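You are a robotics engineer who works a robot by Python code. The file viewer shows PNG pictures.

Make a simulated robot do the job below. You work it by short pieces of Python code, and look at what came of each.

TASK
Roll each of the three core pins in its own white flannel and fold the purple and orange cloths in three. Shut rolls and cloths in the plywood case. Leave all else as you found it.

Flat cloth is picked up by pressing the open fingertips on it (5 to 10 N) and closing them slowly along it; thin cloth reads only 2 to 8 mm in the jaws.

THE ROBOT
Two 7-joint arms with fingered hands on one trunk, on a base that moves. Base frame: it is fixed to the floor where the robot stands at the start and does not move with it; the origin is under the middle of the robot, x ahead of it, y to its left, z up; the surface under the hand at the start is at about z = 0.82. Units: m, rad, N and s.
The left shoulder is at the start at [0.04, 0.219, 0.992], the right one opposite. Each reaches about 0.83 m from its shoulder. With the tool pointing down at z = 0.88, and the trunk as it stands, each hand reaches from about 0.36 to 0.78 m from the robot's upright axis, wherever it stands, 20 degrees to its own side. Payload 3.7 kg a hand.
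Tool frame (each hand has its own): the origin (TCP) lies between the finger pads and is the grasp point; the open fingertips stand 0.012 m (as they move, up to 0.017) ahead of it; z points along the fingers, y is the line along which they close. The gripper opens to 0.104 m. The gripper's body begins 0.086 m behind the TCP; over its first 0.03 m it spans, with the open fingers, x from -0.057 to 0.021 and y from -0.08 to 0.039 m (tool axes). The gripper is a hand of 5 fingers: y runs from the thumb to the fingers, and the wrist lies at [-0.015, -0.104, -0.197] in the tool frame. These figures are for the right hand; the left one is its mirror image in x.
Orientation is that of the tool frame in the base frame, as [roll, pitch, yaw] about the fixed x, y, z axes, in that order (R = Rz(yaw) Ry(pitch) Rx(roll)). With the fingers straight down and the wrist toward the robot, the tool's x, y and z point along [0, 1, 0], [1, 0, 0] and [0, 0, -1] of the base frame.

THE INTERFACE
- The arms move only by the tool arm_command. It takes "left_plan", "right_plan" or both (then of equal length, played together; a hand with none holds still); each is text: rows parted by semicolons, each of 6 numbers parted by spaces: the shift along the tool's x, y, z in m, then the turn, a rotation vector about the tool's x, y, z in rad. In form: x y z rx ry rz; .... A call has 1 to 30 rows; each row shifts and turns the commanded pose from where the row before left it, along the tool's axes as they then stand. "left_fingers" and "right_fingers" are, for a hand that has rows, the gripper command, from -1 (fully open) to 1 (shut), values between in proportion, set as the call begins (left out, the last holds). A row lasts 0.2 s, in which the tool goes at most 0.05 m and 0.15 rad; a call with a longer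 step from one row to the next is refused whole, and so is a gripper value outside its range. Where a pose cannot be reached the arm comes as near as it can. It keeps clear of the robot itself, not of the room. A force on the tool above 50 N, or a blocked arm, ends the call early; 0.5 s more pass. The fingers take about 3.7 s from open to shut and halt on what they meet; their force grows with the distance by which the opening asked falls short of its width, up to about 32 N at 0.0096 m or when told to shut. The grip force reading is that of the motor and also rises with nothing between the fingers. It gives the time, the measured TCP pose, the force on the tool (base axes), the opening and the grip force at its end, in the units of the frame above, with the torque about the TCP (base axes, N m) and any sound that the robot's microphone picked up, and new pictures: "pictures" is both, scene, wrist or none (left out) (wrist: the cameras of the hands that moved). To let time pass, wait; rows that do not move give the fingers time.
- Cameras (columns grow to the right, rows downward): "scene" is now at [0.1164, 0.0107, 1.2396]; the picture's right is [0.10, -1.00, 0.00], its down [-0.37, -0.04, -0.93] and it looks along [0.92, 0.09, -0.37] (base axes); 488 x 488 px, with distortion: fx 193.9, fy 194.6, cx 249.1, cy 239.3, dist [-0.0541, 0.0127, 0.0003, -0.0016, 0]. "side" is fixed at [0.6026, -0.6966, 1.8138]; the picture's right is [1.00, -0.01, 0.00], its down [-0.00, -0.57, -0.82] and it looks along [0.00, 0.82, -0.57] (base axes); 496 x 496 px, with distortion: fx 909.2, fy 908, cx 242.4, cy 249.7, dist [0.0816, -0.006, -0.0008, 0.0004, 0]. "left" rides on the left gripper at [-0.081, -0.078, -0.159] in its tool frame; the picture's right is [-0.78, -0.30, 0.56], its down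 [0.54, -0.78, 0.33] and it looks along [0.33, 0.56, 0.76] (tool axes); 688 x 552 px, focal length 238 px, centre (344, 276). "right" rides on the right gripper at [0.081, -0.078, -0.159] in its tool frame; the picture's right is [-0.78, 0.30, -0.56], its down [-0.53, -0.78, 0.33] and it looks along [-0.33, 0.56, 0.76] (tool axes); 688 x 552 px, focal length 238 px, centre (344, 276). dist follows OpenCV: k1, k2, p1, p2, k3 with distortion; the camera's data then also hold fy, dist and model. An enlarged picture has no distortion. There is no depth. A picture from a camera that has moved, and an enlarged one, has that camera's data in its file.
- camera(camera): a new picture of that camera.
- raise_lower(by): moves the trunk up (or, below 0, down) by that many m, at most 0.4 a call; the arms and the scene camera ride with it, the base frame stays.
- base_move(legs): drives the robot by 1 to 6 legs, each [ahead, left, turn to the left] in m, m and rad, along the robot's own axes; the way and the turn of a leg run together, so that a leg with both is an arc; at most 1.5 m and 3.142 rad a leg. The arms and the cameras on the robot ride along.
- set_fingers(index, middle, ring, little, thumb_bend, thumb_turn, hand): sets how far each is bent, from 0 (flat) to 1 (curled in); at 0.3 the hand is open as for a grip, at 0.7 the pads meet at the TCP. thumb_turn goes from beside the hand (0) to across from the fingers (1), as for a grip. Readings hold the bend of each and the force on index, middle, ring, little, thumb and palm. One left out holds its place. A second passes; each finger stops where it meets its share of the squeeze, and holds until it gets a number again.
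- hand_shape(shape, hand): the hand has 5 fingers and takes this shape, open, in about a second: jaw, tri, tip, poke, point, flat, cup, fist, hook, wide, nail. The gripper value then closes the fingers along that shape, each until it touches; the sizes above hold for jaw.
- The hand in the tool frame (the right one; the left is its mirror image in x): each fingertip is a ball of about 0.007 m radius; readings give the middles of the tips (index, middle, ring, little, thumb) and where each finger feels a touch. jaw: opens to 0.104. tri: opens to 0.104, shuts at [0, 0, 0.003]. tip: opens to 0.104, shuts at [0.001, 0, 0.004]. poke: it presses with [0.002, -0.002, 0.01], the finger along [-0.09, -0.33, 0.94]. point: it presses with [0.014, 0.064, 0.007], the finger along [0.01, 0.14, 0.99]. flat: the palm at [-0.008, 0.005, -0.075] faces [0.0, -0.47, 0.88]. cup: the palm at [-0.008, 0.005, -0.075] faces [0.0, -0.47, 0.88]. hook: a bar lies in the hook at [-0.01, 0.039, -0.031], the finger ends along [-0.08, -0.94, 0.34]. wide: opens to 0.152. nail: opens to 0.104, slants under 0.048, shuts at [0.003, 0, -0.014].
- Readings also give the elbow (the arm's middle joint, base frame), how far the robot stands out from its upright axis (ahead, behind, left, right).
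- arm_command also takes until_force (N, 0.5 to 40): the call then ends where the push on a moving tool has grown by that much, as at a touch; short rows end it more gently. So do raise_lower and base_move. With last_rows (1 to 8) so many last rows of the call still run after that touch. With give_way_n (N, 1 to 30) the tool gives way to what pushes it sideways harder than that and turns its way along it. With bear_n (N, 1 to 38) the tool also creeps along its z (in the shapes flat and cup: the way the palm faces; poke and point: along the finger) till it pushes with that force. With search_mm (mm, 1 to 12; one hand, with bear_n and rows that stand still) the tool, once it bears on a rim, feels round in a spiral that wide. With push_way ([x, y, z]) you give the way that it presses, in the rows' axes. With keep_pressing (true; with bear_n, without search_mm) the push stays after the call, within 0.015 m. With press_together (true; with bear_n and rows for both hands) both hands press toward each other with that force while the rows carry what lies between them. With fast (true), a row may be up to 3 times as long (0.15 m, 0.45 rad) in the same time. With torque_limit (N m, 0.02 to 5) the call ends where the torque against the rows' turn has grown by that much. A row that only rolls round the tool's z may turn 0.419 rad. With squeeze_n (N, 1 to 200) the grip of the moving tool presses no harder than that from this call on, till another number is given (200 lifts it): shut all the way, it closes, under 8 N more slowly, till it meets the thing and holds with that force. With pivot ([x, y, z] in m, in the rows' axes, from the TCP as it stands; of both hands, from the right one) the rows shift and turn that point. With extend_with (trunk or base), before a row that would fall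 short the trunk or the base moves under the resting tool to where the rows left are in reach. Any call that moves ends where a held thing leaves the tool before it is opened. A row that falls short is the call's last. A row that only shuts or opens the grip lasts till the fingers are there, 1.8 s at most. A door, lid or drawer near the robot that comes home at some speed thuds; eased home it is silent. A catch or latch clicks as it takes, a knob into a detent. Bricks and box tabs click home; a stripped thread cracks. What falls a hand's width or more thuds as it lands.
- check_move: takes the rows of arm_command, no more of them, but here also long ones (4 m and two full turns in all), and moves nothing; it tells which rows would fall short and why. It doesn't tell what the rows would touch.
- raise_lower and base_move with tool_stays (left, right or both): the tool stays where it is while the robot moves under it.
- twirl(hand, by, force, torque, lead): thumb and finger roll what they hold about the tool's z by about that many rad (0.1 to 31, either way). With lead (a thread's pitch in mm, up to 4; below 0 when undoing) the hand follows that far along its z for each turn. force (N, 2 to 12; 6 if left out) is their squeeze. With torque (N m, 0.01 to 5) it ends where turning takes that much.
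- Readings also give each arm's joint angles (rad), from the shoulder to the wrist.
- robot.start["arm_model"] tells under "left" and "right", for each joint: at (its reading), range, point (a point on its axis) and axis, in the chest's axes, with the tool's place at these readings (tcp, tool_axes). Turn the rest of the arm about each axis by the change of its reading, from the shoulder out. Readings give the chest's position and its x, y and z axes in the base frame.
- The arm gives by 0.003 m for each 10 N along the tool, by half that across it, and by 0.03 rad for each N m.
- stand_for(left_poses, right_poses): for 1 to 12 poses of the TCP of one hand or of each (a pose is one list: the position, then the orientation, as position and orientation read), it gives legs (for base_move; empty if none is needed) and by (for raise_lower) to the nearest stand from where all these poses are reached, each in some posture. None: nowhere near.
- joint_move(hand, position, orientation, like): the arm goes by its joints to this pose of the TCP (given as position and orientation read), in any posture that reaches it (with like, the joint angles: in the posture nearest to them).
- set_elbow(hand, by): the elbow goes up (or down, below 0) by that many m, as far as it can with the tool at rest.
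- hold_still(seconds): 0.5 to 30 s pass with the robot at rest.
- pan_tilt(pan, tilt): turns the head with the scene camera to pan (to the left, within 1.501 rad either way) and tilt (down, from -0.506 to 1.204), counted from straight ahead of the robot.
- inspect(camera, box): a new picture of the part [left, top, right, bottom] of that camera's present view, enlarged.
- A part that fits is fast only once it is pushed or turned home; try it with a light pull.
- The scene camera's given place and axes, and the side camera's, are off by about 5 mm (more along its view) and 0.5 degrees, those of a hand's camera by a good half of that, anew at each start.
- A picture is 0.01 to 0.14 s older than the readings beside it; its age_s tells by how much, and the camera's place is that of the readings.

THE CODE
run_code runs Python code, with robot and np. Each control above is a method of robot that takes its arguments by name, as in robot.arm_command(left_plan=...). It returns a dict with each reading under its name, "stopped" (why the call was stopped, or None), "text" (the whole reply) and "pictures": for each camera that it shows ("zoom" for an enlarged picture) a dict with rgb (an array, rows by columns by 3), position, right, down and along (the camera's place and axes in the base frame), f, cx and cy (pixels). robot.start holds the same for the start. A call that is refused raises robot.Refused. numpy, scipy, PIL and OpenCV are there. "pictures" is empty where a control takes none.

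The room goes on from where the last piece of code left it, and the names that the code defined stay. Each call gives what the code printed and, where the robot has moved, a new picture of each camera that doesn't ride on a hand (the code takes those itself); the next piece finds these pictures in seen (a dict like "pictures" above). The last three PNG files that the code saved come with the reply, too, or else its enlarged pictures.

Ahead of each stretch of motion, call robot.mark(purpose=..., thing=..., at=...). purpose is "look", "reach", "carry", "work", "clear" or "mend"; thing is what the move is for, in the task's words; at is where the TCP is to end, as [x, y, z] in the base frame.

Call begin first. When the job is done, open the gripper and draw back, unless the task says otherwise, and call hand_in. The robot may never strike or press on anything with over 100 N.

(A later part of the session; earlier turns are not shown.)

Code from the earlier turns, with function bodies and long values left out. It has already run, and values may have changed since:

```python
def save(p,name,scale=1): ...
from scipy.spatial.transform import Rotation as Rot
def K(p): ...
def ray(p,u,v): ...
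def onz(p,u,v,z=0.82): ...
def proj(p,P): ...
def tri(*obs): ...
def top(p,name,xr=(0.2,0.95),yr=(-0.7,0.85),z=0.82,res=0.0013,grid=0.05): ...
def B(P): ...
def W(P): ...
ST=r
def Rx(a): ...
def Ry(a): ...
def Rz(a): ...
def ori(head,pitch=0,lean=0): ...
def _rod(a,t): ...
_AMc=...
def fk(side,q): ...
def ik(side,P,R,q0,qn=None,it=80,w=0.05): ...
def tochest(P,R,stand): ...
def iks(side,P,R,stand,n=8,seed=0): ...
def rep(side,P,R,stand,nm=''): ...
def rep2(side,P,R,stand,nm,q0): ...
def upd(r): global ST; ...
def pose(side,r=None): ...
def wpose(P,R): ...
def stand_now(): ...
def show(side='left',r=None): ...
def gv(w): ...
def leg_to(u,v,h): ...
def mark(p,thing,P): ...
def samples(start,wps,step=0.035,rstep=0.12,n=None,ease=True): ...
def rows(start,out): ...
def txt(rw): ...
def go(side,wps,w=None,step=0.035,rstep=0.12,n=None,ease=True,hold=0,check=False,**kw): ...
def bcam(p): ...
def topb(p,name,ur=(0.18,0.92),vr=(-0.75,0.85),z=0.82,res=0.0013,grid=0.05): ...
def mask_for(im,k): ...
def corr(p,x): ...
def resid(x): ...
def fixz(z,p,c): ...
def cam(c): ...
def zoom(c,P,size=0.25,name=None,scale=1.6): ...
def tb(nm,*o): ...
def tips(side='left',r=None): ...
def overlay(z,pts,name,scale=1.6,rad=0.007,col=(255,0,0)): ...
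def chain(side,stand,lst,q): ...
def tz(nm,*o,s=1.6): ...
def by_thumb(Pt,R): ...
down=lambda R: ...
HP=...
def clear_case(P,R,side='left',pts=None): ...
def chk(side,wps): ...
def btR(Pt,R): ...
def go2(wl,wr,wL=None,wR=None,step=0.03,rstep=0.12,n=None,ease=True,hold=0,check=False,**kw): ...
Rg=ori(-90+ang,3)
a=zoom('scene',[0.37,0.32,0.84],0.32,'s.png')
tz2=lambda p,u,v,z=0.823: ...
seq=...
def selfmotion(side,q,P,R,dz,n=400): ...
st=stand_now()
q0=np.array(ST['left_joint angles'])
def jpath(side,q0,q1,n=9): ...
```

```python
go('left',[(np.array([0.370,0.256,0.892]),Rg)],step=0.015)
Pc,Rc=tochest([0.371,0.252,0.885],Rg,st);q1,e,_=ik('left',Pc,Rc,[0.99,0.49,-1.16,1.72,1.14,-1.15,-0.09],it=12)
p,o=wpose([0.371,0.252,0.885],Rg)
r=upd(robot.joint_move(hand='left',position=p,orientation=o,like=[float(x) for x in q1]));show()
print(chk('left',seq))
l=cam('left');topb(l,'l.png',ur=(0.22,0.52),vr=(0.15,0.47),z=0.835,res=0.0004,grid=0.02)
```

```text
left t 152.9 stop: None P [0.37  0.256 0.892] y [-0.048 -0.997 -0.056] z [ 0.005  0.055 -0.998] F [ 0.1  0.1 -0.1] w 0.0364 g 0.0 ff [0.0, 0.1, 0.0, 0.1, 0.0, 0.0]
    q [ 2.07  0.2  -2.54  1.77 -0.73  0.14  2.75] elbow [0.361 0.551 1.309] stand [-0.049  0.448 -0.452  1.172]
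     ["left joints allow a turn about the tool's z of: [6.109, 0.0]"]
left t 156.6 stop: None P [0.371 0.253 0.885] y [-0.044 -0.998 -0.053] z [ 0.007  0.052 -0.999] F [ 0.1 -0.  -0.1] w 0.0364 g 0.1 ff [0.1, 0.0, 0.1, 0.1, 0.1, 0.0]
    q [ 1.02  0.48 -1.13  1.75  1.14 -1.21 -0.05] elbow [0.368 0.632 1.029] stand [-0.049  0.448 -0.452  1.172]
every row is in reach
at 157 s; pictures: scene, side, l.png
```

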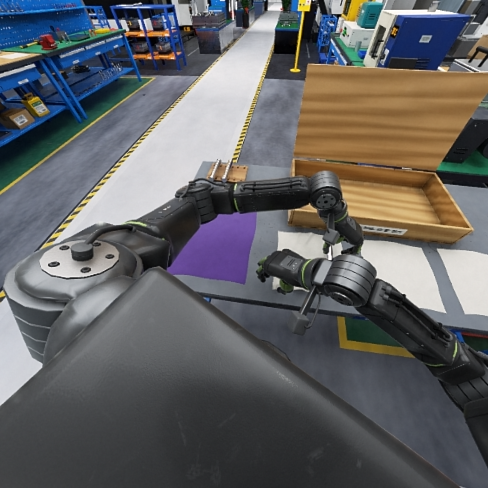

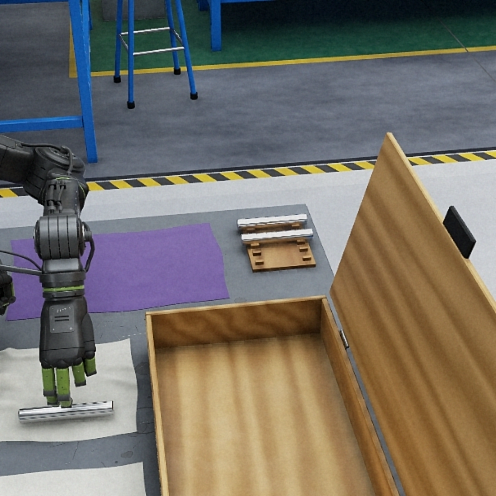

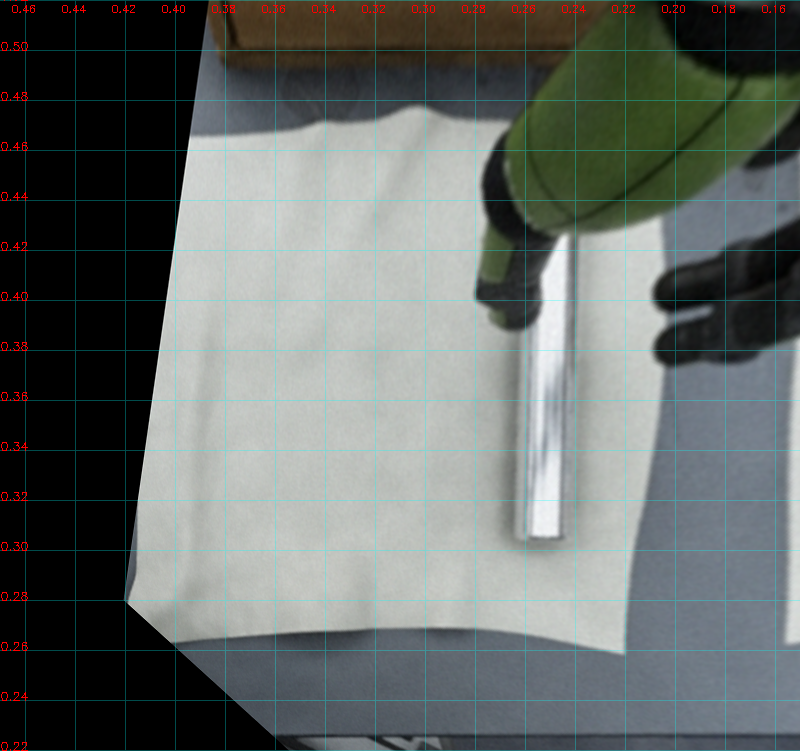

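```python
go('left',[(np.array([0.373,0.251,0.85]),Rg),(np.array([0.373,0.251,0.83]),Rg)],step=0.008,until_force=2.5)
P,R=pose('left');zt=P[2]
go('left',[(P+[0,0,0.0008],Rg)],w=0,n=1,hold=6,squeeze_n=13)
print(ST['left_fingertips'],ST.get('left_touch'))
R3=ori(-91,3)
mark('carry','first core pin',[0.371,0.340,0.837])
r=go('left',[(np.array([0.373,0.253,zt+0.008]),Rg),(np.array([0.372,0.28,zt+0.012]),Rg),(np.array([0.371,0.33,zt+0.012]),R3),(np.array([0.371,0.340,zt+0.006]),R3)],step=0.012)
l=cam('left');topb(l,'l.png',ur=(0.22,0.52),vr=(0.15,0.47),z=0.826,res=0.0004,grid=0.02)
```

```text
left t 159.5 stop: stopped in row 9 (left hand): the force on the tool changed by as much as was asked; the commanded pose now lies on the row's line, as far along as the tool got P [0.373 0.251 0.838] y [-0.043 -0.998 -0.05 ] z [-0.003  0.05  -0.999] F [0.2 0.1 1.1] w 0.0363 g 0.1 ff [0.0, 0.1, 0.0, 0.0, 0.0, 0.1]
    q [ 0.95  0.46 -1.16  1.68  1.1  -1.12 -0.11] elbow [0.356 0.635 1.009] stand [-0.049  0.448 -0.452  1.172]
     ["left joints allow a turn about the tool's z of: [2.618, -0.698]", "stopped in row 9 (left hand): the force on the tool changed by as much as was asked; the commanded pose now lies on the row's line, as far along as the tool got"]
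left t 161.3 stop: None P [0.373 0.25  0.838] y [-0.044 -0.998 -0.053] z [ 0.004  0.052 -0.999] F [-0.  -0.1 -0.2] w 0.0165 g 13.6 ff [5.9, 7.3, 0.1, 0.1, 13.1, 0.0]
    q [ 0.95  0.46 -1.16  1.69  1.09 -1.13 -0.1 ] elbow [0.357 0.634 1.009] stand [-0.049  0.448 -0.452  1.172]
     ["left joints allow a turn about the tool's z of: [2.618, -0.698]"]
[[-0.0093, 0.0145, 0.0031], [0.0093, 0.0148, 0.0042], [0.025, -0.0063, -0.0609], [0.0363, -0.0072, -0.068], [-0.0005, -0.0166, 0.0034]] [[-0.0092, 0.0106, 0.0037], [0.0089, 0.0098, 0.0049], None, None, [-0.0002, -0.0125, 0.0028]]
left t 164.3 stop: None P [0.372 0.341 0.844] y [-0.021 -0.998 -0.053] z [-0.004  0.053 -0.999] F [-0.2 -0.1 -4.3] w 0.0162 g 13.4 ff [5.9, 6.9, 0.0, 0.0, 12.7, 0.1]
    q [ 0.86  0.74 -1.1   1.93  1.15 -1.11 -0.11] elbow [0.346 0.723 1.019] stand [-0.049  0.448 -0.452  1.172]
     ["left joints allow a turn about the tool's z of: [3.142, -0.698]"]
at 164 s; pictures: scene, side, l.png
```

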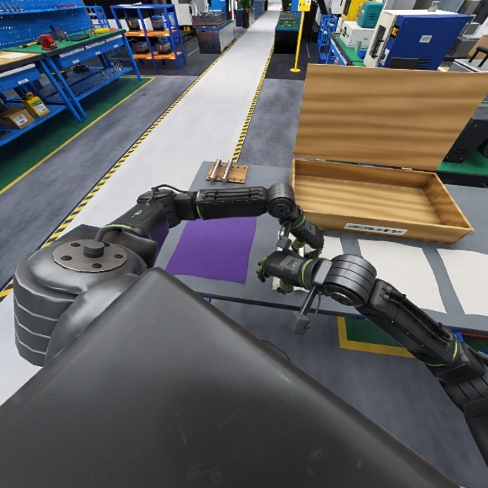

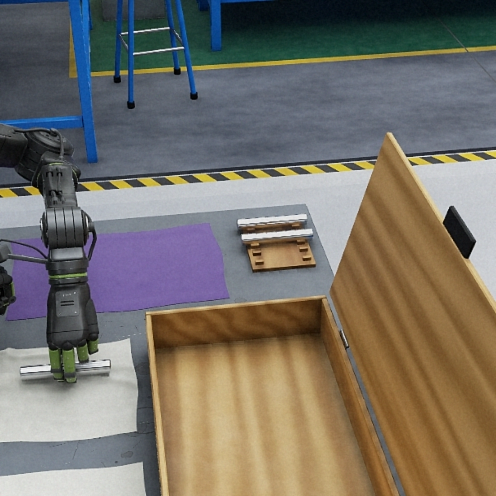

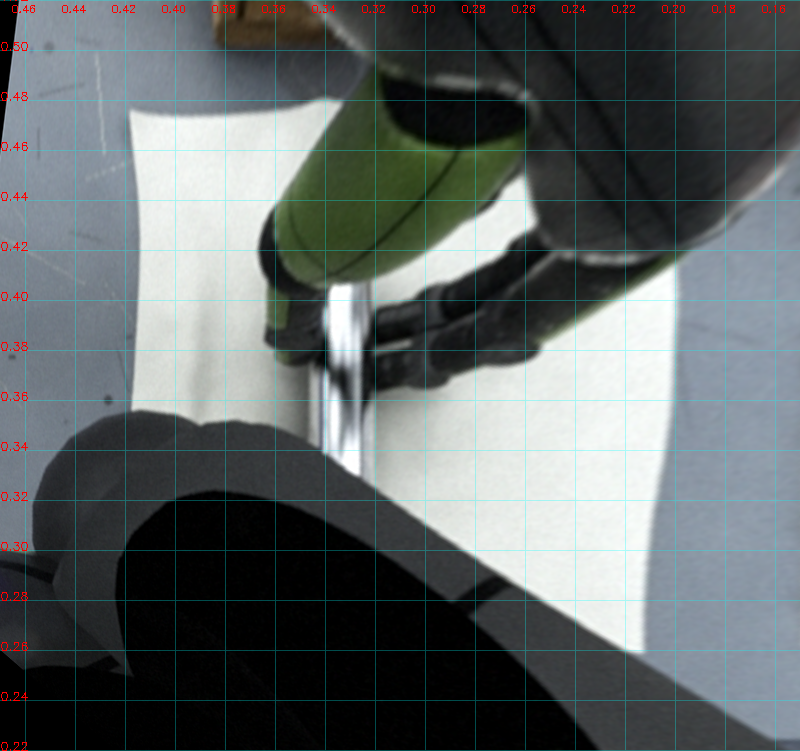

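```python
ext=[[x,y,z,0.017] for x in (-0.006,0.018,0.042) for y,z in [(0.022,-0.078),(0.0,-0.095),(-0.022,-0.11)]]+[[x,-0.042,-0.126,0.02] for x in (0.0,0.03)]
stalk=[[-0.02,-0.085,-0.175,0.012],[-0.045,-0.085,-0.172,0.012],[-0.065,-0.085,-0.17,0.014],[-0.086,-0.086,-0.17,0.022]]
HP['tri']=np.vstack([HP['tri'][:-1],ext,stalk])
def hand_pts(P,R,side):
    h=HP['tri'].copy()
    if side=='right':h[:,0]*=-1
    return P+h[:,:3]@R.T,h[:,3]
def gap(pl,pr):
    A,ra=hand_pts(*pl,'left');Bq,rb=hand_pts(*pr,'right')
    D=np.linalg.norm(A[:,None]-Bq[None],axis=2)-ra[:,None]-rb[None];i=np.unravel_index(D.argmin(),D.shape)
    return round(float(D.min()),3),int(i[0]),int(i[1])
print('now',gap(pose('left'),pose('right')),len(HP['tri']))
for nm,pl,pr in [('pinch',(np.array([0.446,0.39,0.836]),ori(-90,-5,12)),(np.array([0.288,0.39,0.836]),ori(90,10,-8))),
 ('shut',(np.array([0.446,0.377,0.836]),ori(-90,-5,12)),(np.array([0.288,0.377,0.836]),ori(90,10,-8))),
 ('up',(np.array([0.446,0.35,0.88]),ori(-90,22,12)),(np.array([0.288,0.35,0.88]),ori(90,-15,-8))),
 ('end',(np.array([0.446,0.31,0.865]),ori(-90,48,14)),(np.array([0.288,0.31,0.86]),ori(90,-40,-8))),
 ('G',(np.array([0.371,0.33,0.836]),ori(-90,0,0)),(np.array([0.24,0.20,0.90]),ori(50,-20,0))),
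 ('G2',(np.array([0.371,0.31,0.866]),ori(-90,55,0)),(np.array([0.24,0.20,0.90]),ori(50,-20,0)))]:
    print(nm,gap(pl,pr),clear_case(*pl),clear_case(*pr,'right'))
```

```text
now (0.001, 30, 23) 31
pinch (0.052, 30, 22) (0.0116, 0.8224) (0.1668, 0.8184)
shut (0.052, 30, 22) (0.0116, 0.8224) (0.1662, 0.8184)
up (0.043, 30, 23) (0.0133, 0.8582) (0.1673, 0.863)
end (0.04, 30, 23) (0.0066, 0.8368) (0.1649, 0.836)
G (0.107, 16, 4) (0.0753, 0.823) (0.2198, 0.8813)
G2 (0.034, 30, 19) (0.075, 0.8353) (0.2198, 0.8813)
at 164 s; pictures: none, as the robot has not moved
```

```python
pr=(np.array([0.232,0.405,0.872]),ori(72,0,-5))
print(gap((np.array([0.371,0.340,0.837]),R3),pr),gap((np.array([0.371,0.34,0.866]),R3),pr))
go2([(np.array([0.371,0.340,0.8375]),R3)],[pr],step=0.008,rstep=0.06)
if ST['left_ft_force'][2]<-2.5: go('left',[(np.array([0.371,0.340,0.832]),R3)],step=0.002,until_force=2.5)
mark('clear','first core pin',[0.371,0.34,0.866])
go('left',[],w=0.031,hold=4)
RL=ori(-90,2,12);RR=ori(90,5,-2)
wl=[(np.array([0.371,0.340,0.852]),R3),(np.array([0.382,0.348,0.868]),R3),(np.array([0.435,0.382,0.868]),RL),(np.array([0.446,0.388,0.846]),RL)]
wr=[(np.array([0.234,0.403,0.872]),ori(74,0,-5)),(np.array([0.245,0.398,0.868]),ori(80,2,-4)),(np.array([0.28,0.392,0.862]),RR),(np.array([0.287,0.391,0.848]),RR)]
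sl=samples(pose('left'),wl,0.015,0.1,14);sr=samples(pose('right'),wr,0.015,0.1,14);print([gap(x,y)[0] for x,y in zip(sl,sr)])
if min(gap(x,y)[0] for x,y in zip(sl,sr))>0.005:
    mark('reach','left white flannel',[0.446,0.388,0.837])
    go2(wl,wr,wL=0.028,wR=0.028,step=0.015,rstep=0.1,n=14)
l=zoom('left',[0.42,0.385,0.83],0.16,'l.png')
r2=zoom('right',[0.29,0.385,0.83],0.16,'r.png')
b=zoom('side',[0.38,0.36,0.84],0.3,'d.png')
```

```text
(0.013, 30, 23) (0.038, 30, 24)
left t 166.0 stop: None P [0.371 0.339 0.838] y [-0.021 -0.998 -0.055] z [ 0.003  0.055 -0.999] F [-0.4  0.2 -2.2] w 0.0162 g 13.0 ff [6.0, 7.0, 0.0, 0.0, 12.9, 0.0]
    q [ 0.85  0.74 -1.1   1.93  1.13 -1.1  -0.11] elbow [0.345 0.723 1.017] stand [-0.049  0.448 -0.452  1.172]
     ["left joints allow a turn about the tool's z of: [3.142, -1.047]", "right joints allow a turn about the tool's z of: [1.396, -3.316]"]
right t 166.0 stop: None P [0.232 0.405 0.872] y [ 0.312  0.95  -0.002] z [ 0.082 -0.029 -0.996] F [ 0.1  0.7 -0.1] w 0.0329 g 0.1 ff [0.0, 0.0, 0.0, 0.1, 0.0, 0.1]
    q [ 0.91  0.33 -1.33  2.14  0.99 -1.24 -0.08] elbow [0.076 0.05  0.989] stand [-0.049  0.448 -0.452  1.172]
     ["left joints allow a turn about the tool's z of: [3.142, -1.047]", "right joints allow a turn about the tool's z of: [1.396, -3.316]"]
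left t 167.7 stop: None P [0.37  0.34  0.838] y [-0.021 -0.998 -0.055] z [ 0.003  0.055 -0.999] F [-0.1  0.  -0.1] w 0.0307 g 0.0 ff [0.1, 0.1, 0.0, 0.0, 0.1, 0.1]
    q [ 0.85  0.74 -1.1   1.93  1.13 -1.1  -0.11] elbow [0.344 0.723 1.016] stand [-0.049  0.448 -0.452  1.172]
     ["left joints allow a turn about the tool's z of: [3.142, -1.047]"]
[0.017, 0.023, 0.033, 0.043, 0.044, 0.045, 0.045, 0.046, 0.047, 0.048, 0.049, 0.049, 0.048, 0.048]
left t 170.9 stop: None P [0.446 0.388 0.846] y [ 0.01  -0.999 -0.035] z [ 0.205  0.036 -0.978] F [0.6 0.3 0.3] w 0.0276 g 0.1 ff [0.0, 0.0, 0.0, 0.1, 0.0, 0.0]
    q [ 0.83  0.89 -1.05  1.92  1.07 -1.   -0.26] elbow [0.335 0.768 1.037] stand [-0.049  0.448 -0.452  1.172]
     ["left joints allow a turn about the tool's z of: [3.142, -1.396]", "right joints allow a turn about the tool's z of: [1.92, -1.396]"]
right t 170.9 stop: None P [0.286 0.392 0.848] y [ 0.002  0.996 -0.087] z [ 0.033 -0.087 -0.996] F [ 0.   0.2 -0.1] w 0.0278 g 0.1 ff [0.1, 0.0, 0.0, 0.0, 0.1, 0.0]
    q [ 1.02  0.21 -1.34  1.75  1.34 -1.27 -0.62] elbow [0.116 0.074 1.013] stand [-0.049  0.448 -0.452  1.172]
     ["left joints allow a turn about the tool's z of: [3.142, -1.396]", "right joints allow a turn about the tool's z of: [1.92, -1.396]"]
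at 171 s; pictures: scene, side, l.png, r.png, d.png
```

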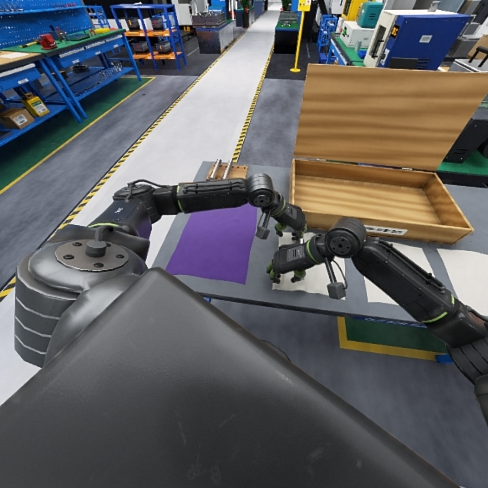

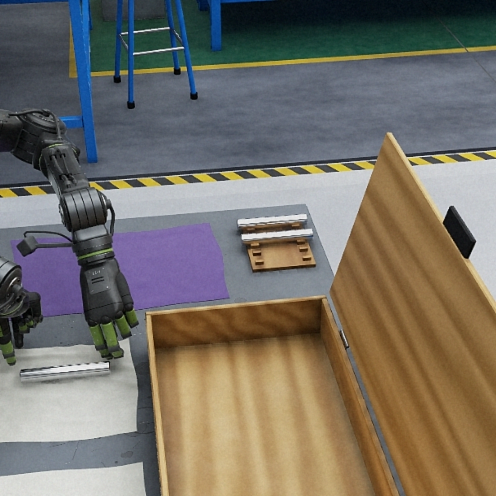

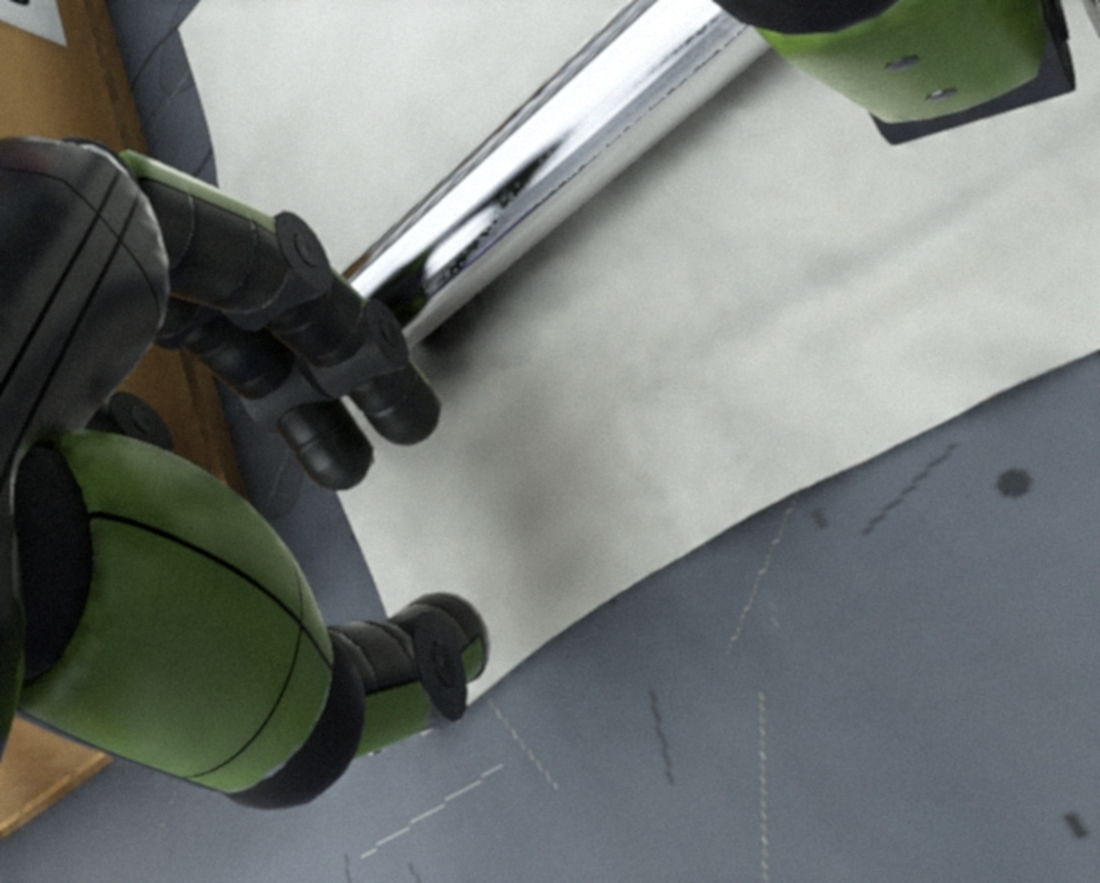

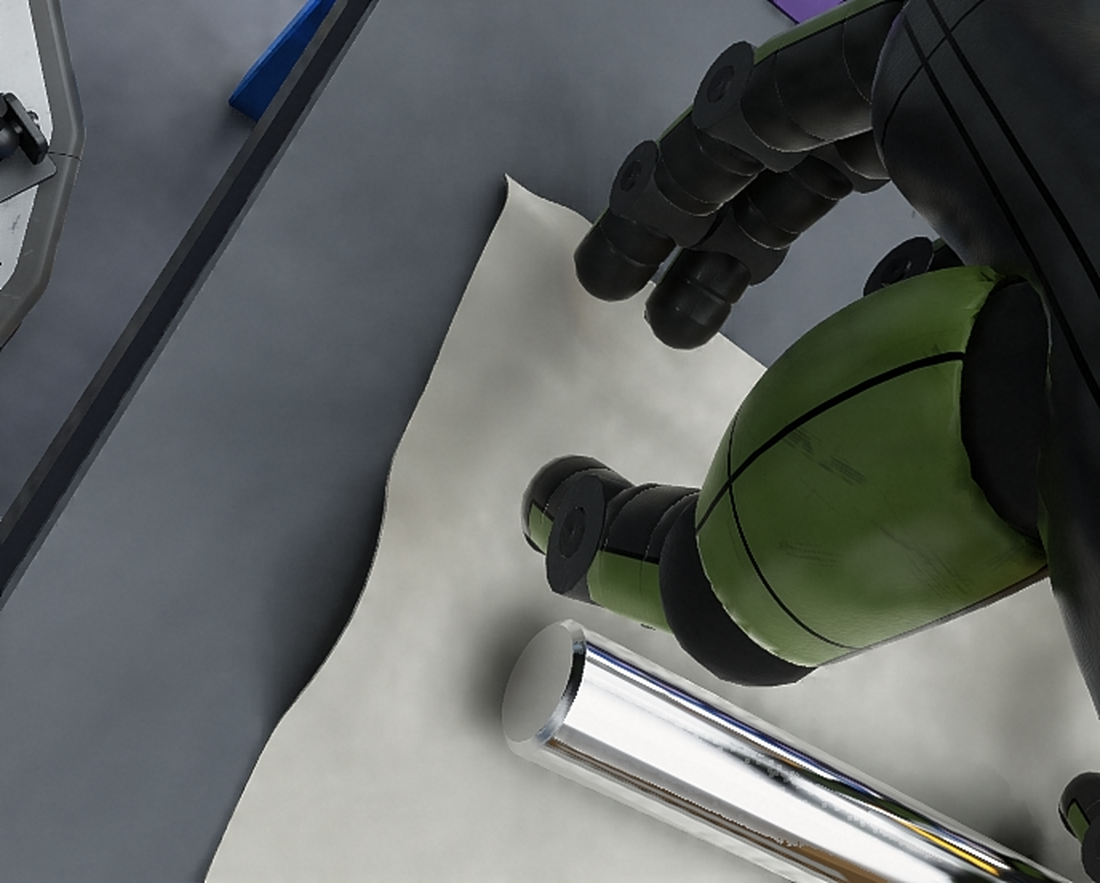

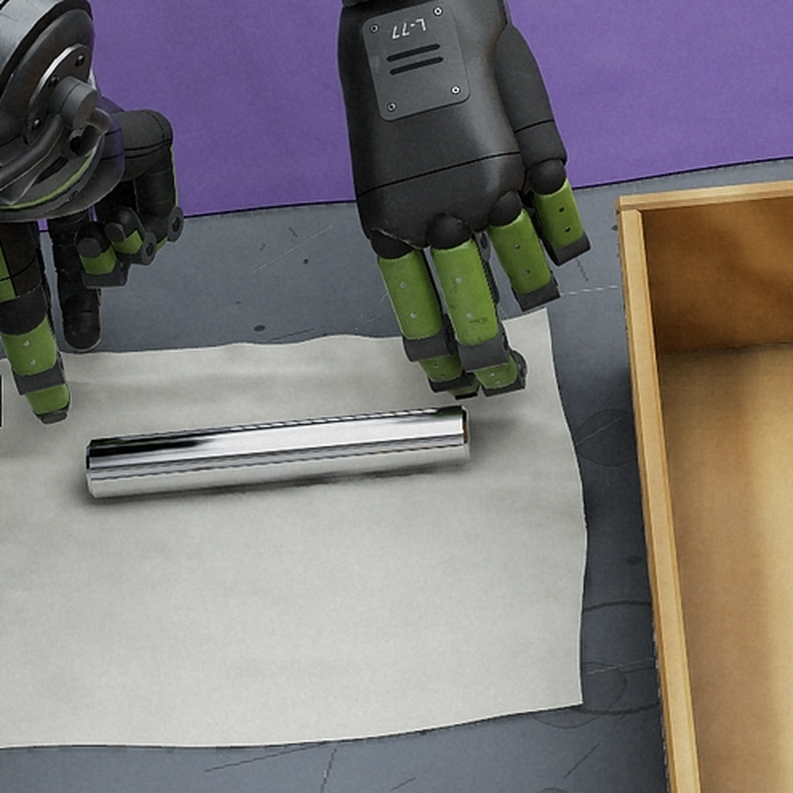

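```python
mark('work','left white flannel',[0.446,0.376,0.837])
PL,_=pose('left');PR,_=pose('right')
go2([(np.array([0.445,0.388,0.839]),RL)],[(np.array([0.287,0.392,0.840]),RR)],n=2,hold=4,bear_n=5)
PL,_=pose('left');PR,_=pose('right');print(tips('left')[[0,1,4]],tips('right')[[0,1,4]])
go2([(PL+[0,-0.012,0],RL)],[(PR+[0,-0.012,0],RR)],wL=0,wR=0,n=5,ease=False,hold=4,bear_n=5,squeeze_n=9)
print(ST['left_fingertips'],ST['right_fingertips'])
l=zoom('left',[0.42,0.375,0.83],0.16,'l.png')
r2=zoom('right',[0.29,0.375,0.83],0.16,'r.png')
b=zoom('side',[0.38,0.36,0.84],0.3,'d.png')
```

```text
left t 172.3 stop: None P [0.445 0.388 0.838] y [ 0.01  -0.999 -0.03 ] z [ 0.206  0.031 -0.978] F [0.3 0.9 6.3] w 0.0274 g 0.1 ff [5.3, 0.1, 0.0, 0.0, 0.0, 0.0]
    q [ 0.82  0.89 -1.06  1.91  1.06 -0.97 -0.27] elbow [0.333 0.767 1.034] stand [-0.049  0.448 -0.452  1.172]
     ["left joints allow a turn about the tool's z of: [3.142, -1.396]", "right joints allow a turn about the tool's z of: [2.094, -1.396]"]
right t 172.3 stop: None P [0.287 0.392 0.834] y [ 0.002  0.997 -0.081] z [ 0.035 -0.081 -0.996] F [-0.4  1.   5.9] w 0.0278 g 0.1 ff [1.2, 0.2, 0.0, 0.1, 0.0, 0.1]
    q [ 1.    0.21 -1.35  1.72  1.33 -1.24 -0.65] elbow [0.112 0.075 1.006] stand [-0.049  0.448 -0.452  1.172]
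     ["left joints allow a turn about the tool's z of: [3.142, -1.396]", "right joints allow a turn about the tool's z of: [2.094, -1.396]"]
[[0.438 0.368 0.832]
 [0.455 0.367 0.835]
 [0.446 0.41  0.836]] [[0.279 0.412 0.829]
 [0.297 0.413 0.828]
 [0.287 0.371 0.832]]
left t 174.6 stop: None P [0.446 0.376 0.837] y [ 0.01  -0.999 -0.033] z [ 0.207  0.034 -0.978] F [ 0.7 -0.5  2.9] w 0.0 g 8.6 ff [0.0, 0.0, 0.0, 0.0, 0.0, 0.1]
    q [ 0.83  0.85 -1.06  1.89  1.04 -0.99 -0.26] elbow [0.338 0.756 1.029] stand [-0.049  0.448 -0.452  1.172]
     ["left joints allow a turn about the tool's z of: [3.142, -1.396]", "right joints allow a turn about the tool's z of: [2.094, -1.396]"]
right t 174.6 stop: None P [0.288 0.38  0.833] y [ 0.001  0.996 -0.085] z [ 0.036 -0.085 -0.996] F [0.3 0.3 4.2] w 0.0 g 9.0 ff [0.0, 0.0, 0.0, 0.1, 0.1, 0.1]
    q [ 1.    0.23 -1.35  1.73  1.34 -1.25 -0.67] elbow [0.107 0.068 1.007] stand [-0.049  0.448 -0.452  1.172]
     ["left joints allow a turn about the tool's z of: [3.142, -1.396]", "right joints allow a turn about the tool's z of: [2.094, -1.396]"]
[[-0.0091, -0.0001, 0.004], [0.0067, -0.0004, 0.0046], [0.0248, -0.0073, -0.0602], [0.0358, -0.0063, -0.0662], [-0.0012, -0.0061, 0.0034]] [[0.0083, -0.0005, 0.0033], [-0.0075, 0.0008, 0.0047], [-0.0249, -0.007, -0.0594], [-0.0359, -0.0064, -0.0664], [0.001, -0.0066, 0.0038]]
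at 179 s; pictures: scene, side, l.png, r.png, d.png
```

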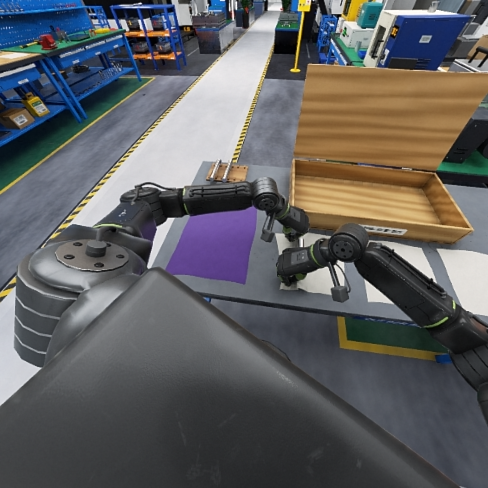

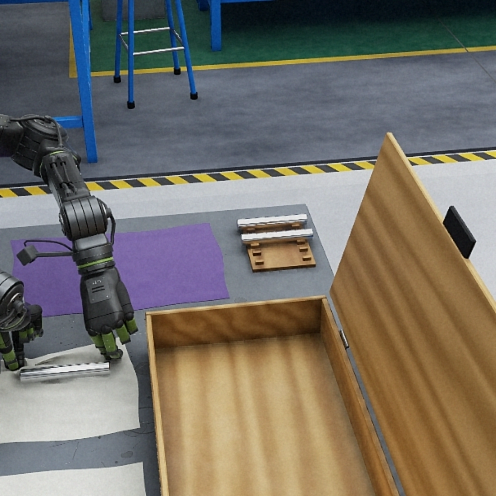

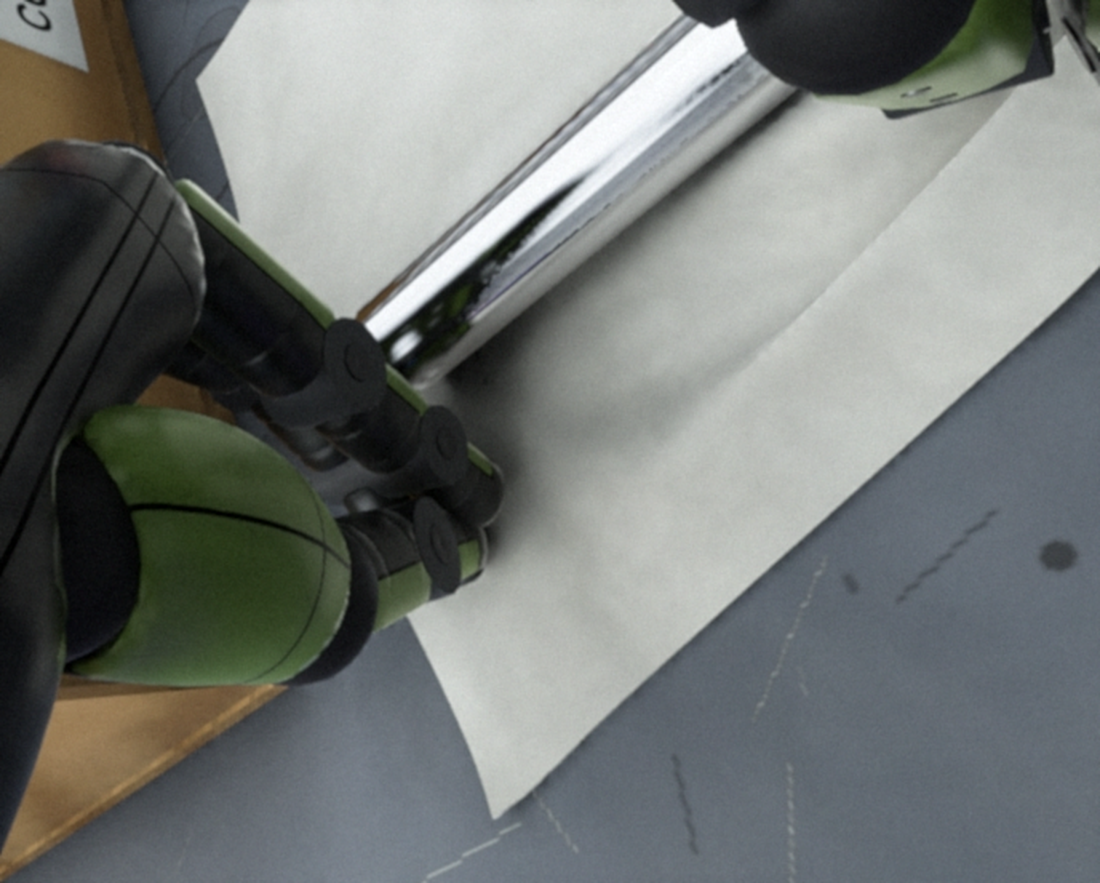

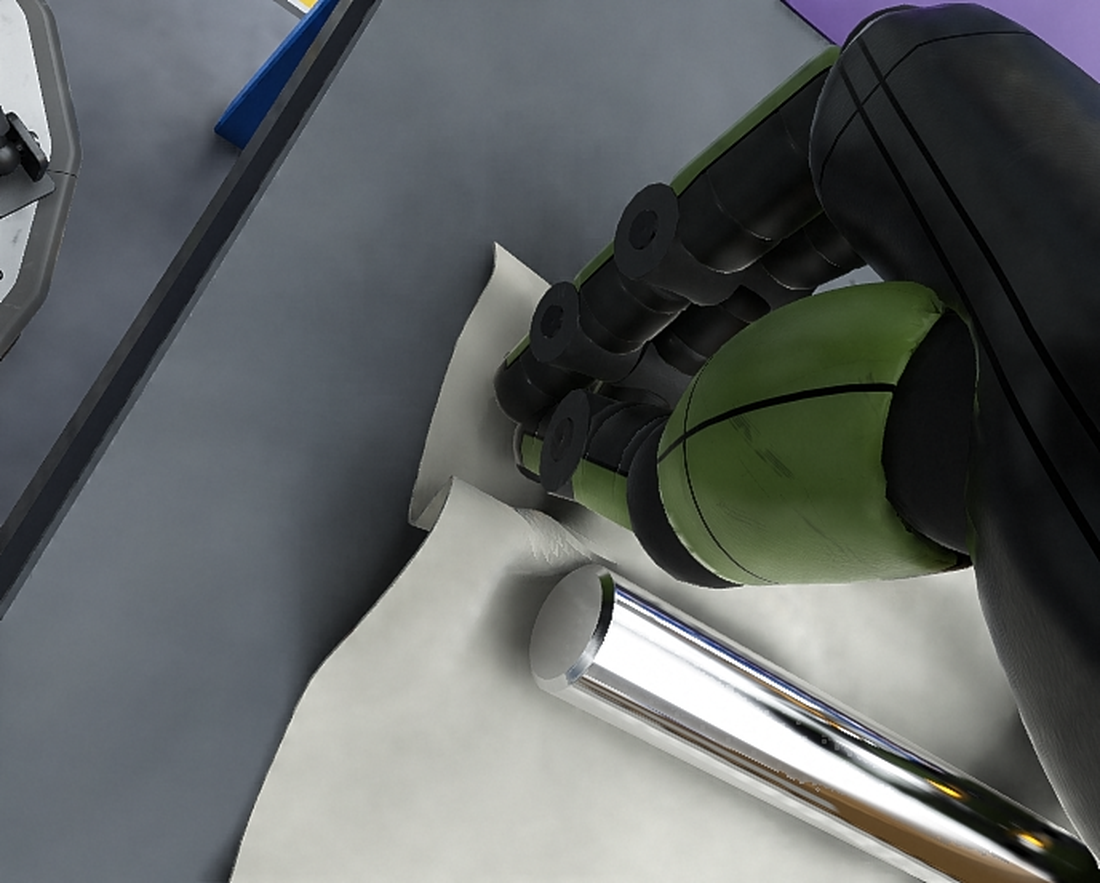

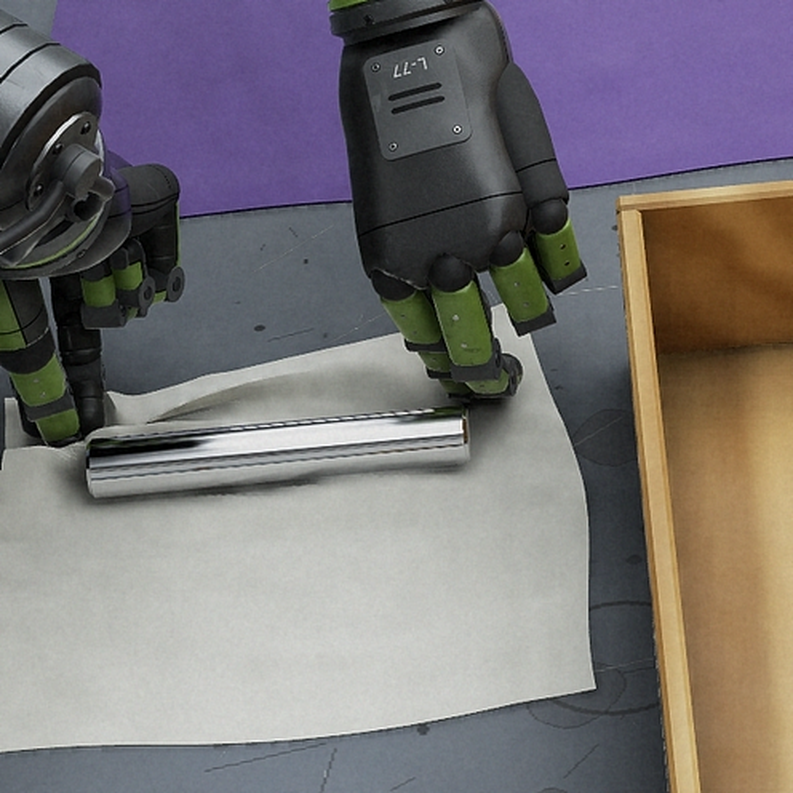

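```python
mark('mend','left white flannel',[0.446,0.39,0.837])
PL,_=pose('left');PR,_=pose('right')
go2([(PL+[0,0.013,0],RL)],[(PR+[0,0.011,0],RR)],wL=0.032,wR=0.032,n=5,ease=False,hold=2,bear_n=3)
print(tips('left')[[0,1,4]],tips('right')[[0,1,4]])
def level(side,head,lean,bias=0.0,use=(0,1)):
    ft=np.array(ST[side+'_fingertips']);best=None
    for p in np.arange(-12,12,0.1):
        z=(ft@ori(head,p,lean).T)[:,2];e=abs(z[4]-min(z[list(use)])-bias)
        if best is None or e<best[0]:best=(e,p)
    return best[1]
print(level('left',-90,8),level('right',90,0))
l=zoom('left',[0.42,0.385,0.83],0.16,'l.png')
r2=zoom('right',[0.29,0.385,0.83],0.16,'r.png')
b=zoom('side',[0.38,0.36,0.84],0.3,'d.png')
```

```text
left t 181.6 stop: None P [0.446 0.388 0.84 ] y [ 0.001 -1.    -0.024] z [ 0.214  0.024 -0.976] F [ 0.8 -1.4  5. ] w 0.0325 g 0.0 ff [4.4, 0.0, 0.0, 0.0, 0.1, 0.0]
    q [ 0.82  0.89 -1.05  1.92  1.06 -0.97 -0.28] elbow [0.334 0.769 1.034] stand [-0.049  0.448 -0.452  1.172]
     ["left joints allow a turn about the tool's z of: [3.142, -1.396]", "right joints allow a turn about the tool's z of: [2.094, -1.396]"]
right t 181.6 stop: None P [0.288 0.391 0.835] y [ 0.005  0.996 -0.085] z [ 0.036 -0.086 -0.996] F [1.7 1.2 6.2] w 0.0343 g 0.1 ff [2.0, 0.0, 0.1, 0.0, 0.0, 0.0]
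    q [ 1.    0.21 -1.35  1.72  1.33 -1.25 -0.65] elbow [0.112 0.076 1.007] stand [-0.049  0.448 -0.452  1.172]
     ["left joints allow a turn about the tool's z of: [3.142, -1.396]", "right joints allow a turn about the tool's z of: [2.094, -1.396]"]
[[0.437 0.363 0.833]
 [0.455 0.365 0.837]
 [0.446 0.412 0.837]] [[0.279 0.417 0.827]
 [0.298 0.415 0.83 ]
 [0.287 0.367 0.835]]
-3.2000000000000313 -3.1000000000000316
at 182 s; pictures: scene, side, l.png, r.png, d.png
```

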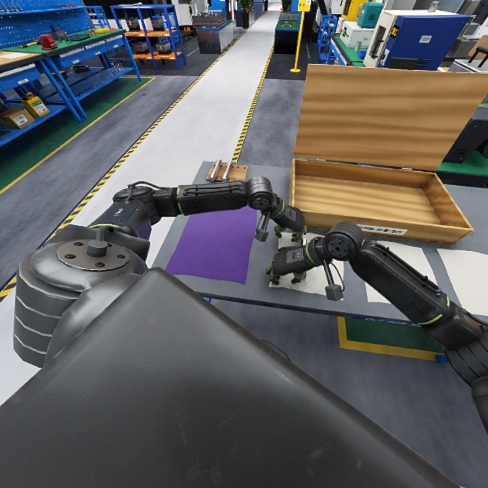

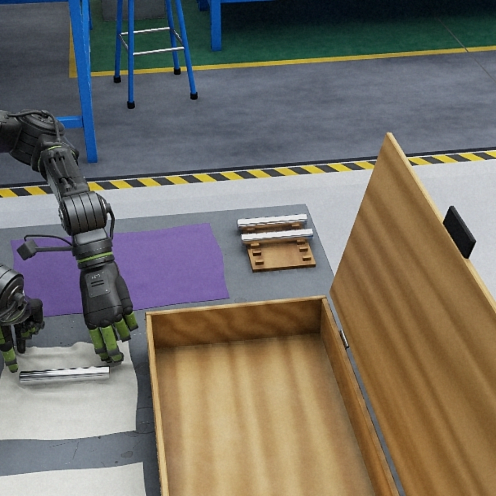

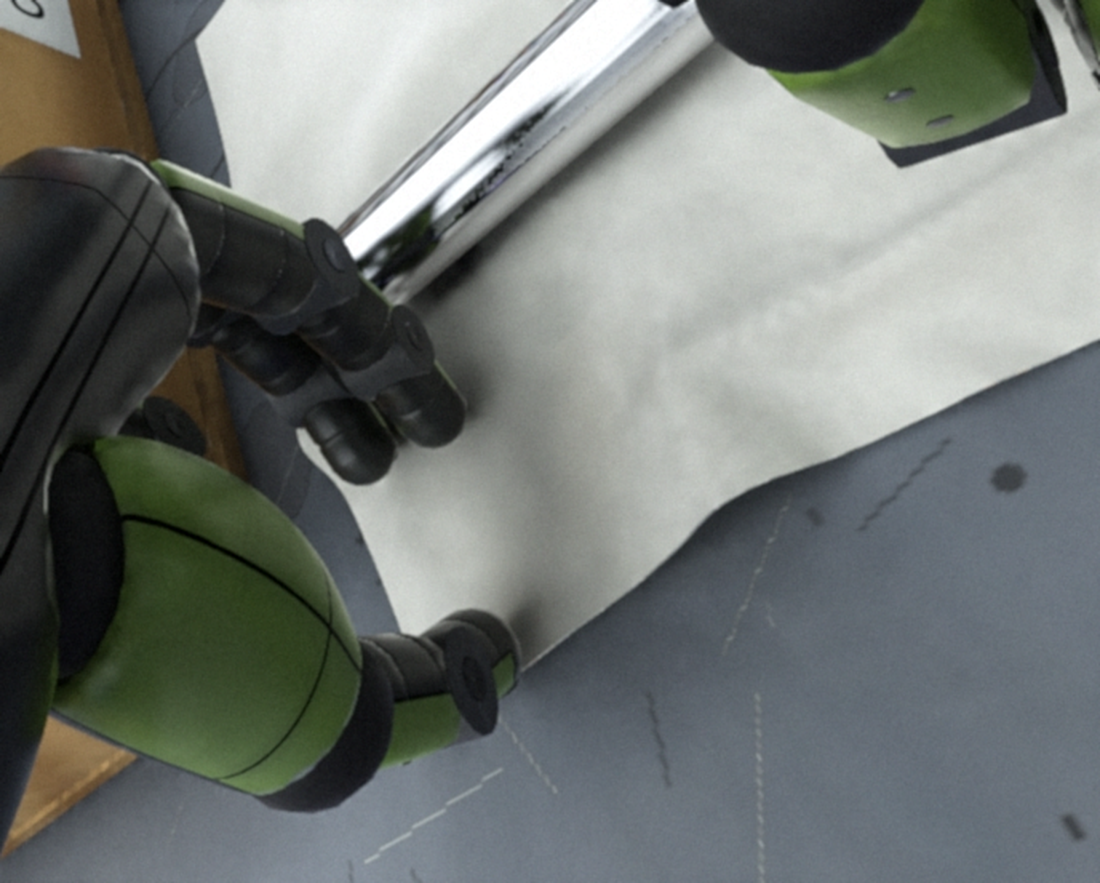

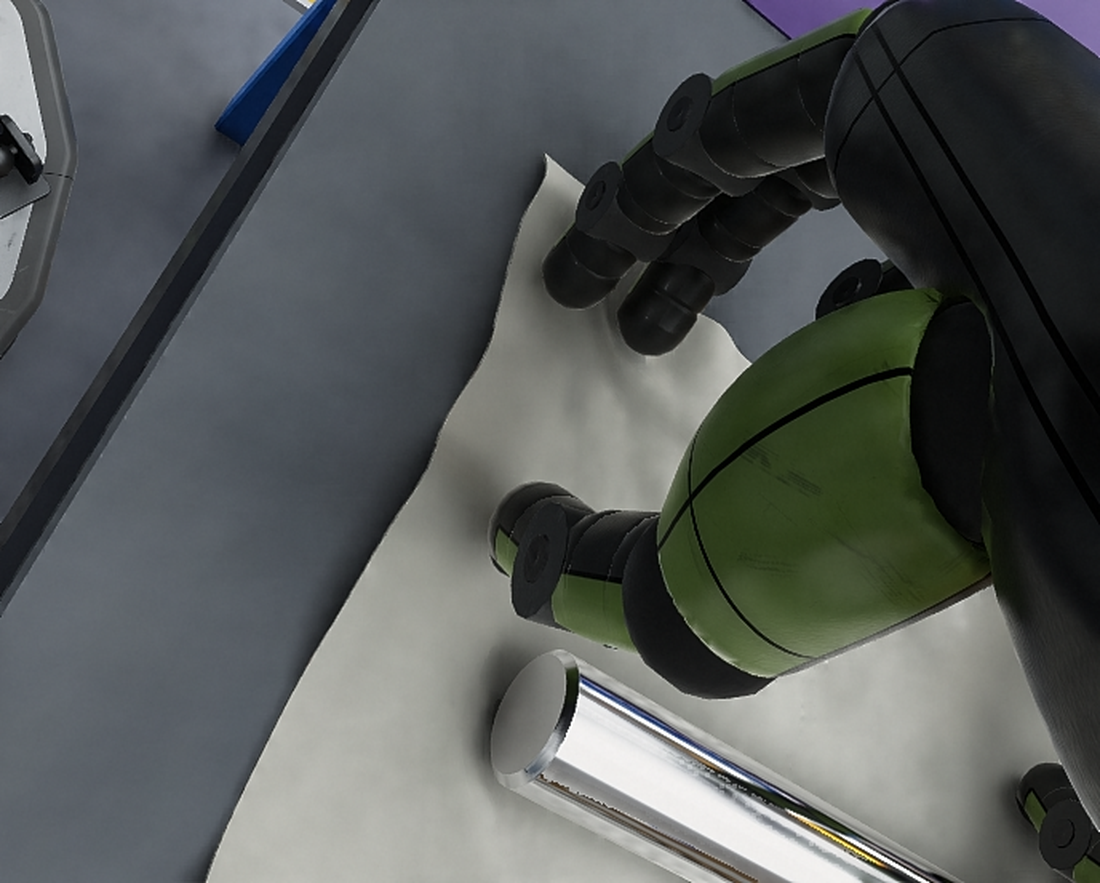

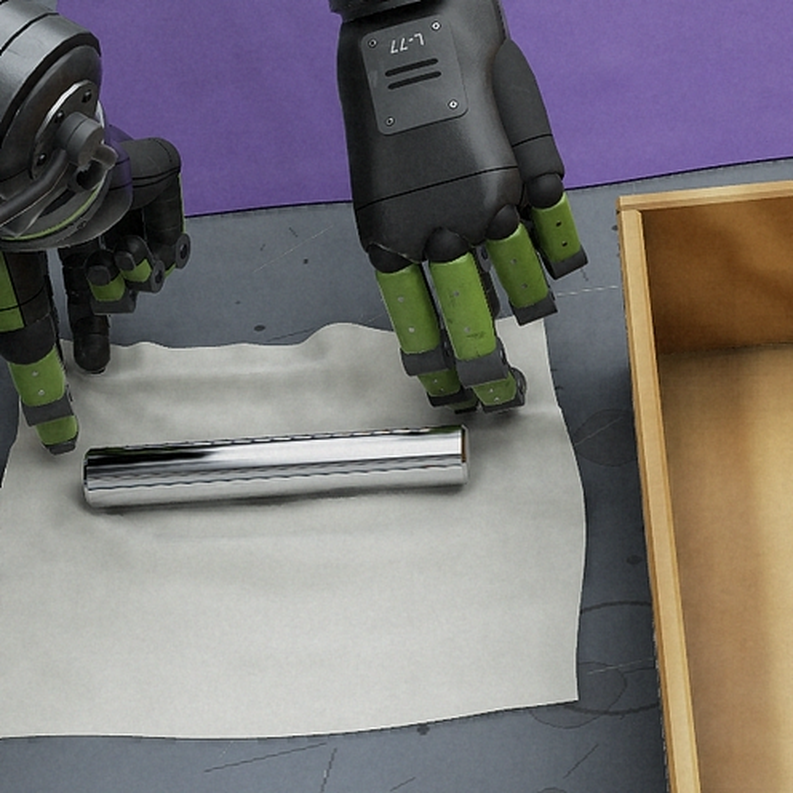

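```python
def wrench(side): return B(ST[side+'_ft_force']),B(ST[side+'_moment'])
def cop(side,w0):
    F,M=wrench(side);F=F-w0[0];M=M-w0[1];P,R=pose(side);dz=-0.012
    off=np.array([(-M[1]+dz*F[0])/F[2],(M[0]+dz*F[1])/F[2],0])
    return 'F',F.round(1),'cop(tool x,y)',(R.T@off)[:2].round(4)
RL=ori(-90,-2.3,7);RR=ori(90,-1,0)
print(clear_case(np.array([0.441,0.388,0.838]),RL))
go2([(np.array([0.442,0.386,0.8415]),RL)],[(np.array([0.288,0.391,0.838]),RR)],n=3,hold=1)
w0={s:wrench(s) for s in ('left','right')}
go2([],[],n=0,hold=5,bear_n=7)
for s in ('left','right'): print(cop(s,w0[s]),tips(s)[[0,1,4]].round(4).tolist())
```

```text
(0.0123, 0.8247)
left t 182.9 stop: None P [0.442 0.388 0.839] y [-0.    -1.     0.026] z [ 0.122 -0.026 -0.992] F [0.1 0.2 0.3] w 0.0304 g 0.1 ff [0.0, 0.1, 0.1, 0.0, 0.1, 0.1]
    q [ 0.8   0.9  -1.03  1.87  1.21 -0.93 -0.35] elbow [0.331 0.773 1.035] stand [-0.049  0.448 -0.452  1.172]
     ["left joints allow a turn about the tool's z of: [2.967, -1.745]", "right joints allow a turn about the tool's z of: [2.094, -1.745]"]
right t 182.9 stop: None P [0.287 0.39  0.835] y [0.003 1.    0.009] z [ 0.005  0.009 -1.   ] F [-0.2  0.2 -0.1] w 0.034 g 0.0 ff [0.1, 0.1, 0.0, 0.0, 0.1, 0.1]
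    q [ 0.96  0.24 -1.31  1.7   1.41 -1.22 -0.73] elbow [0.101 0.069 0.998] stand [-0.049  0.448 -0.452  1.172]
     ["left joints allow a turn about the tool's z of: [2.967, -1.745]", "right joints allow a turn about the tool's z of: [2.094, -1.745]"]
left t 184.4 stop: None P [0.442 0.387 0.836] y [ 0.002 -1.     0.026] z [ 0.124 -0.026 -0.992] F [-0.4  1.1  5.2] w 0.0349 g 3.3 ff [0.1, 0.0, 0.0, 0.1, 4.7, 0.0]
    q [ 0.8   0.9  -1.03  1.86  1.21 -0.92 -0.36] elbow [0.331 0.771 1.033] stand [-0.049  0.448 -0.452  1.172]
     ["left joints allow a turn about the tool's z of: [2.967, -1.745]", "right joints allow a turn about the tool's z of: [2.094, -1.745]"]
right t 184.4 stop: None P [0.287 0.392 0.831] y [0.002 1.    0.013] z [ 0.005  0.013 -1.   ] F [-0.9  0.8  7.1] w 0.0271 g 1.0 ff [0.1, 0.0, 0.0, 0.0, 1.2, 0.0]
    q [ 0.96  0.23 -1.31  1.69  1.41 -1.21 -0.74] elbow [0.101 0.071 0.997] stand [-0.049  0.448 -0.452  1.172]
     ["left joints allow a turn about the tool's z of: [2.967, -1.745]", "right joints allow a turn about the tool's z of: [2.094, -1.745]"]
('F', array([-0.6,  0.9,  4.9]), 'cop(tool x,y)', array([ 0.001, -0.021])) [[0.4342, 0.3639, 0.8334], [0.4513, 0.3637, 0.8347], [0.4425, 0.4098, 0.8341]]
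('F', array([-0.7,  0.6,  7.2]), 'cop(tool x,y)', array([0.004, 0.004])) [[0.2798, 0.4116, 0.8276], [0.2969, 0.4104, 0.8289], [0.2876, 0.3743, 0.8287]]
at 184 s; pictures: scene, side
```

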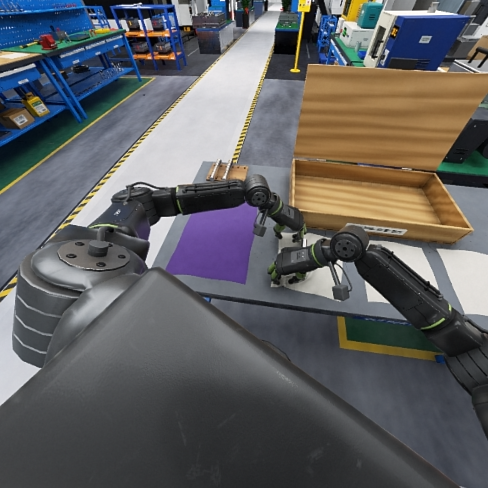

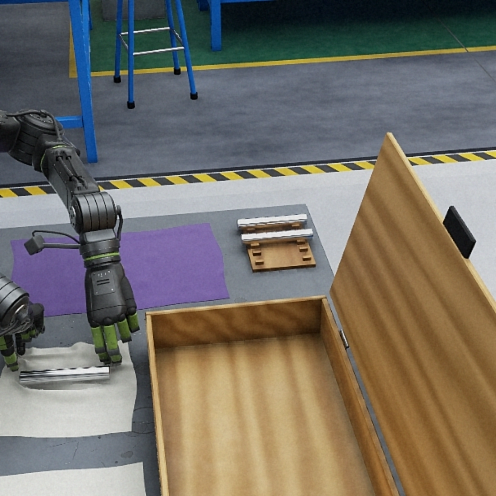

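```python
print(ST.get('left_touch'),ST.get('right_touch'),ST['left_fingertips'],ST['right_fingertips'])
l=zoom('left',[0.42,0.385,0.83],0.16,'l.png')
r2=zoom('right',[0.29,0.385,0.83],0.16,'r.png')
b=zoom('side',[0.38,0.36,0.84],0.3,'d.png')
```

```text
[None, None, None, None, [-0.0042, -0.0258, 0.0111]] [None, None, None, None, [0.0034, -0.0201, 0.0113]] [[-0.0085, 0.0229, 0.0026], [0.0087, 0.0231, 0.0034], [0.0245, -0.0071, -0.0548], [0.0361, -0.0087, -0.0623], [0.0001, -0.023, 0.0017]] [[0.0078, 0.0199, 0.004], [-0.0093, 0.0187, 0.0028], [-0.0249, -0.0073, -0.0608], [-0.0356, -0.0065, -0.0669], [-0.0001, -0.0174, 0.0025]]
at 184 s; pictures: l.png, r.png, d.png
```

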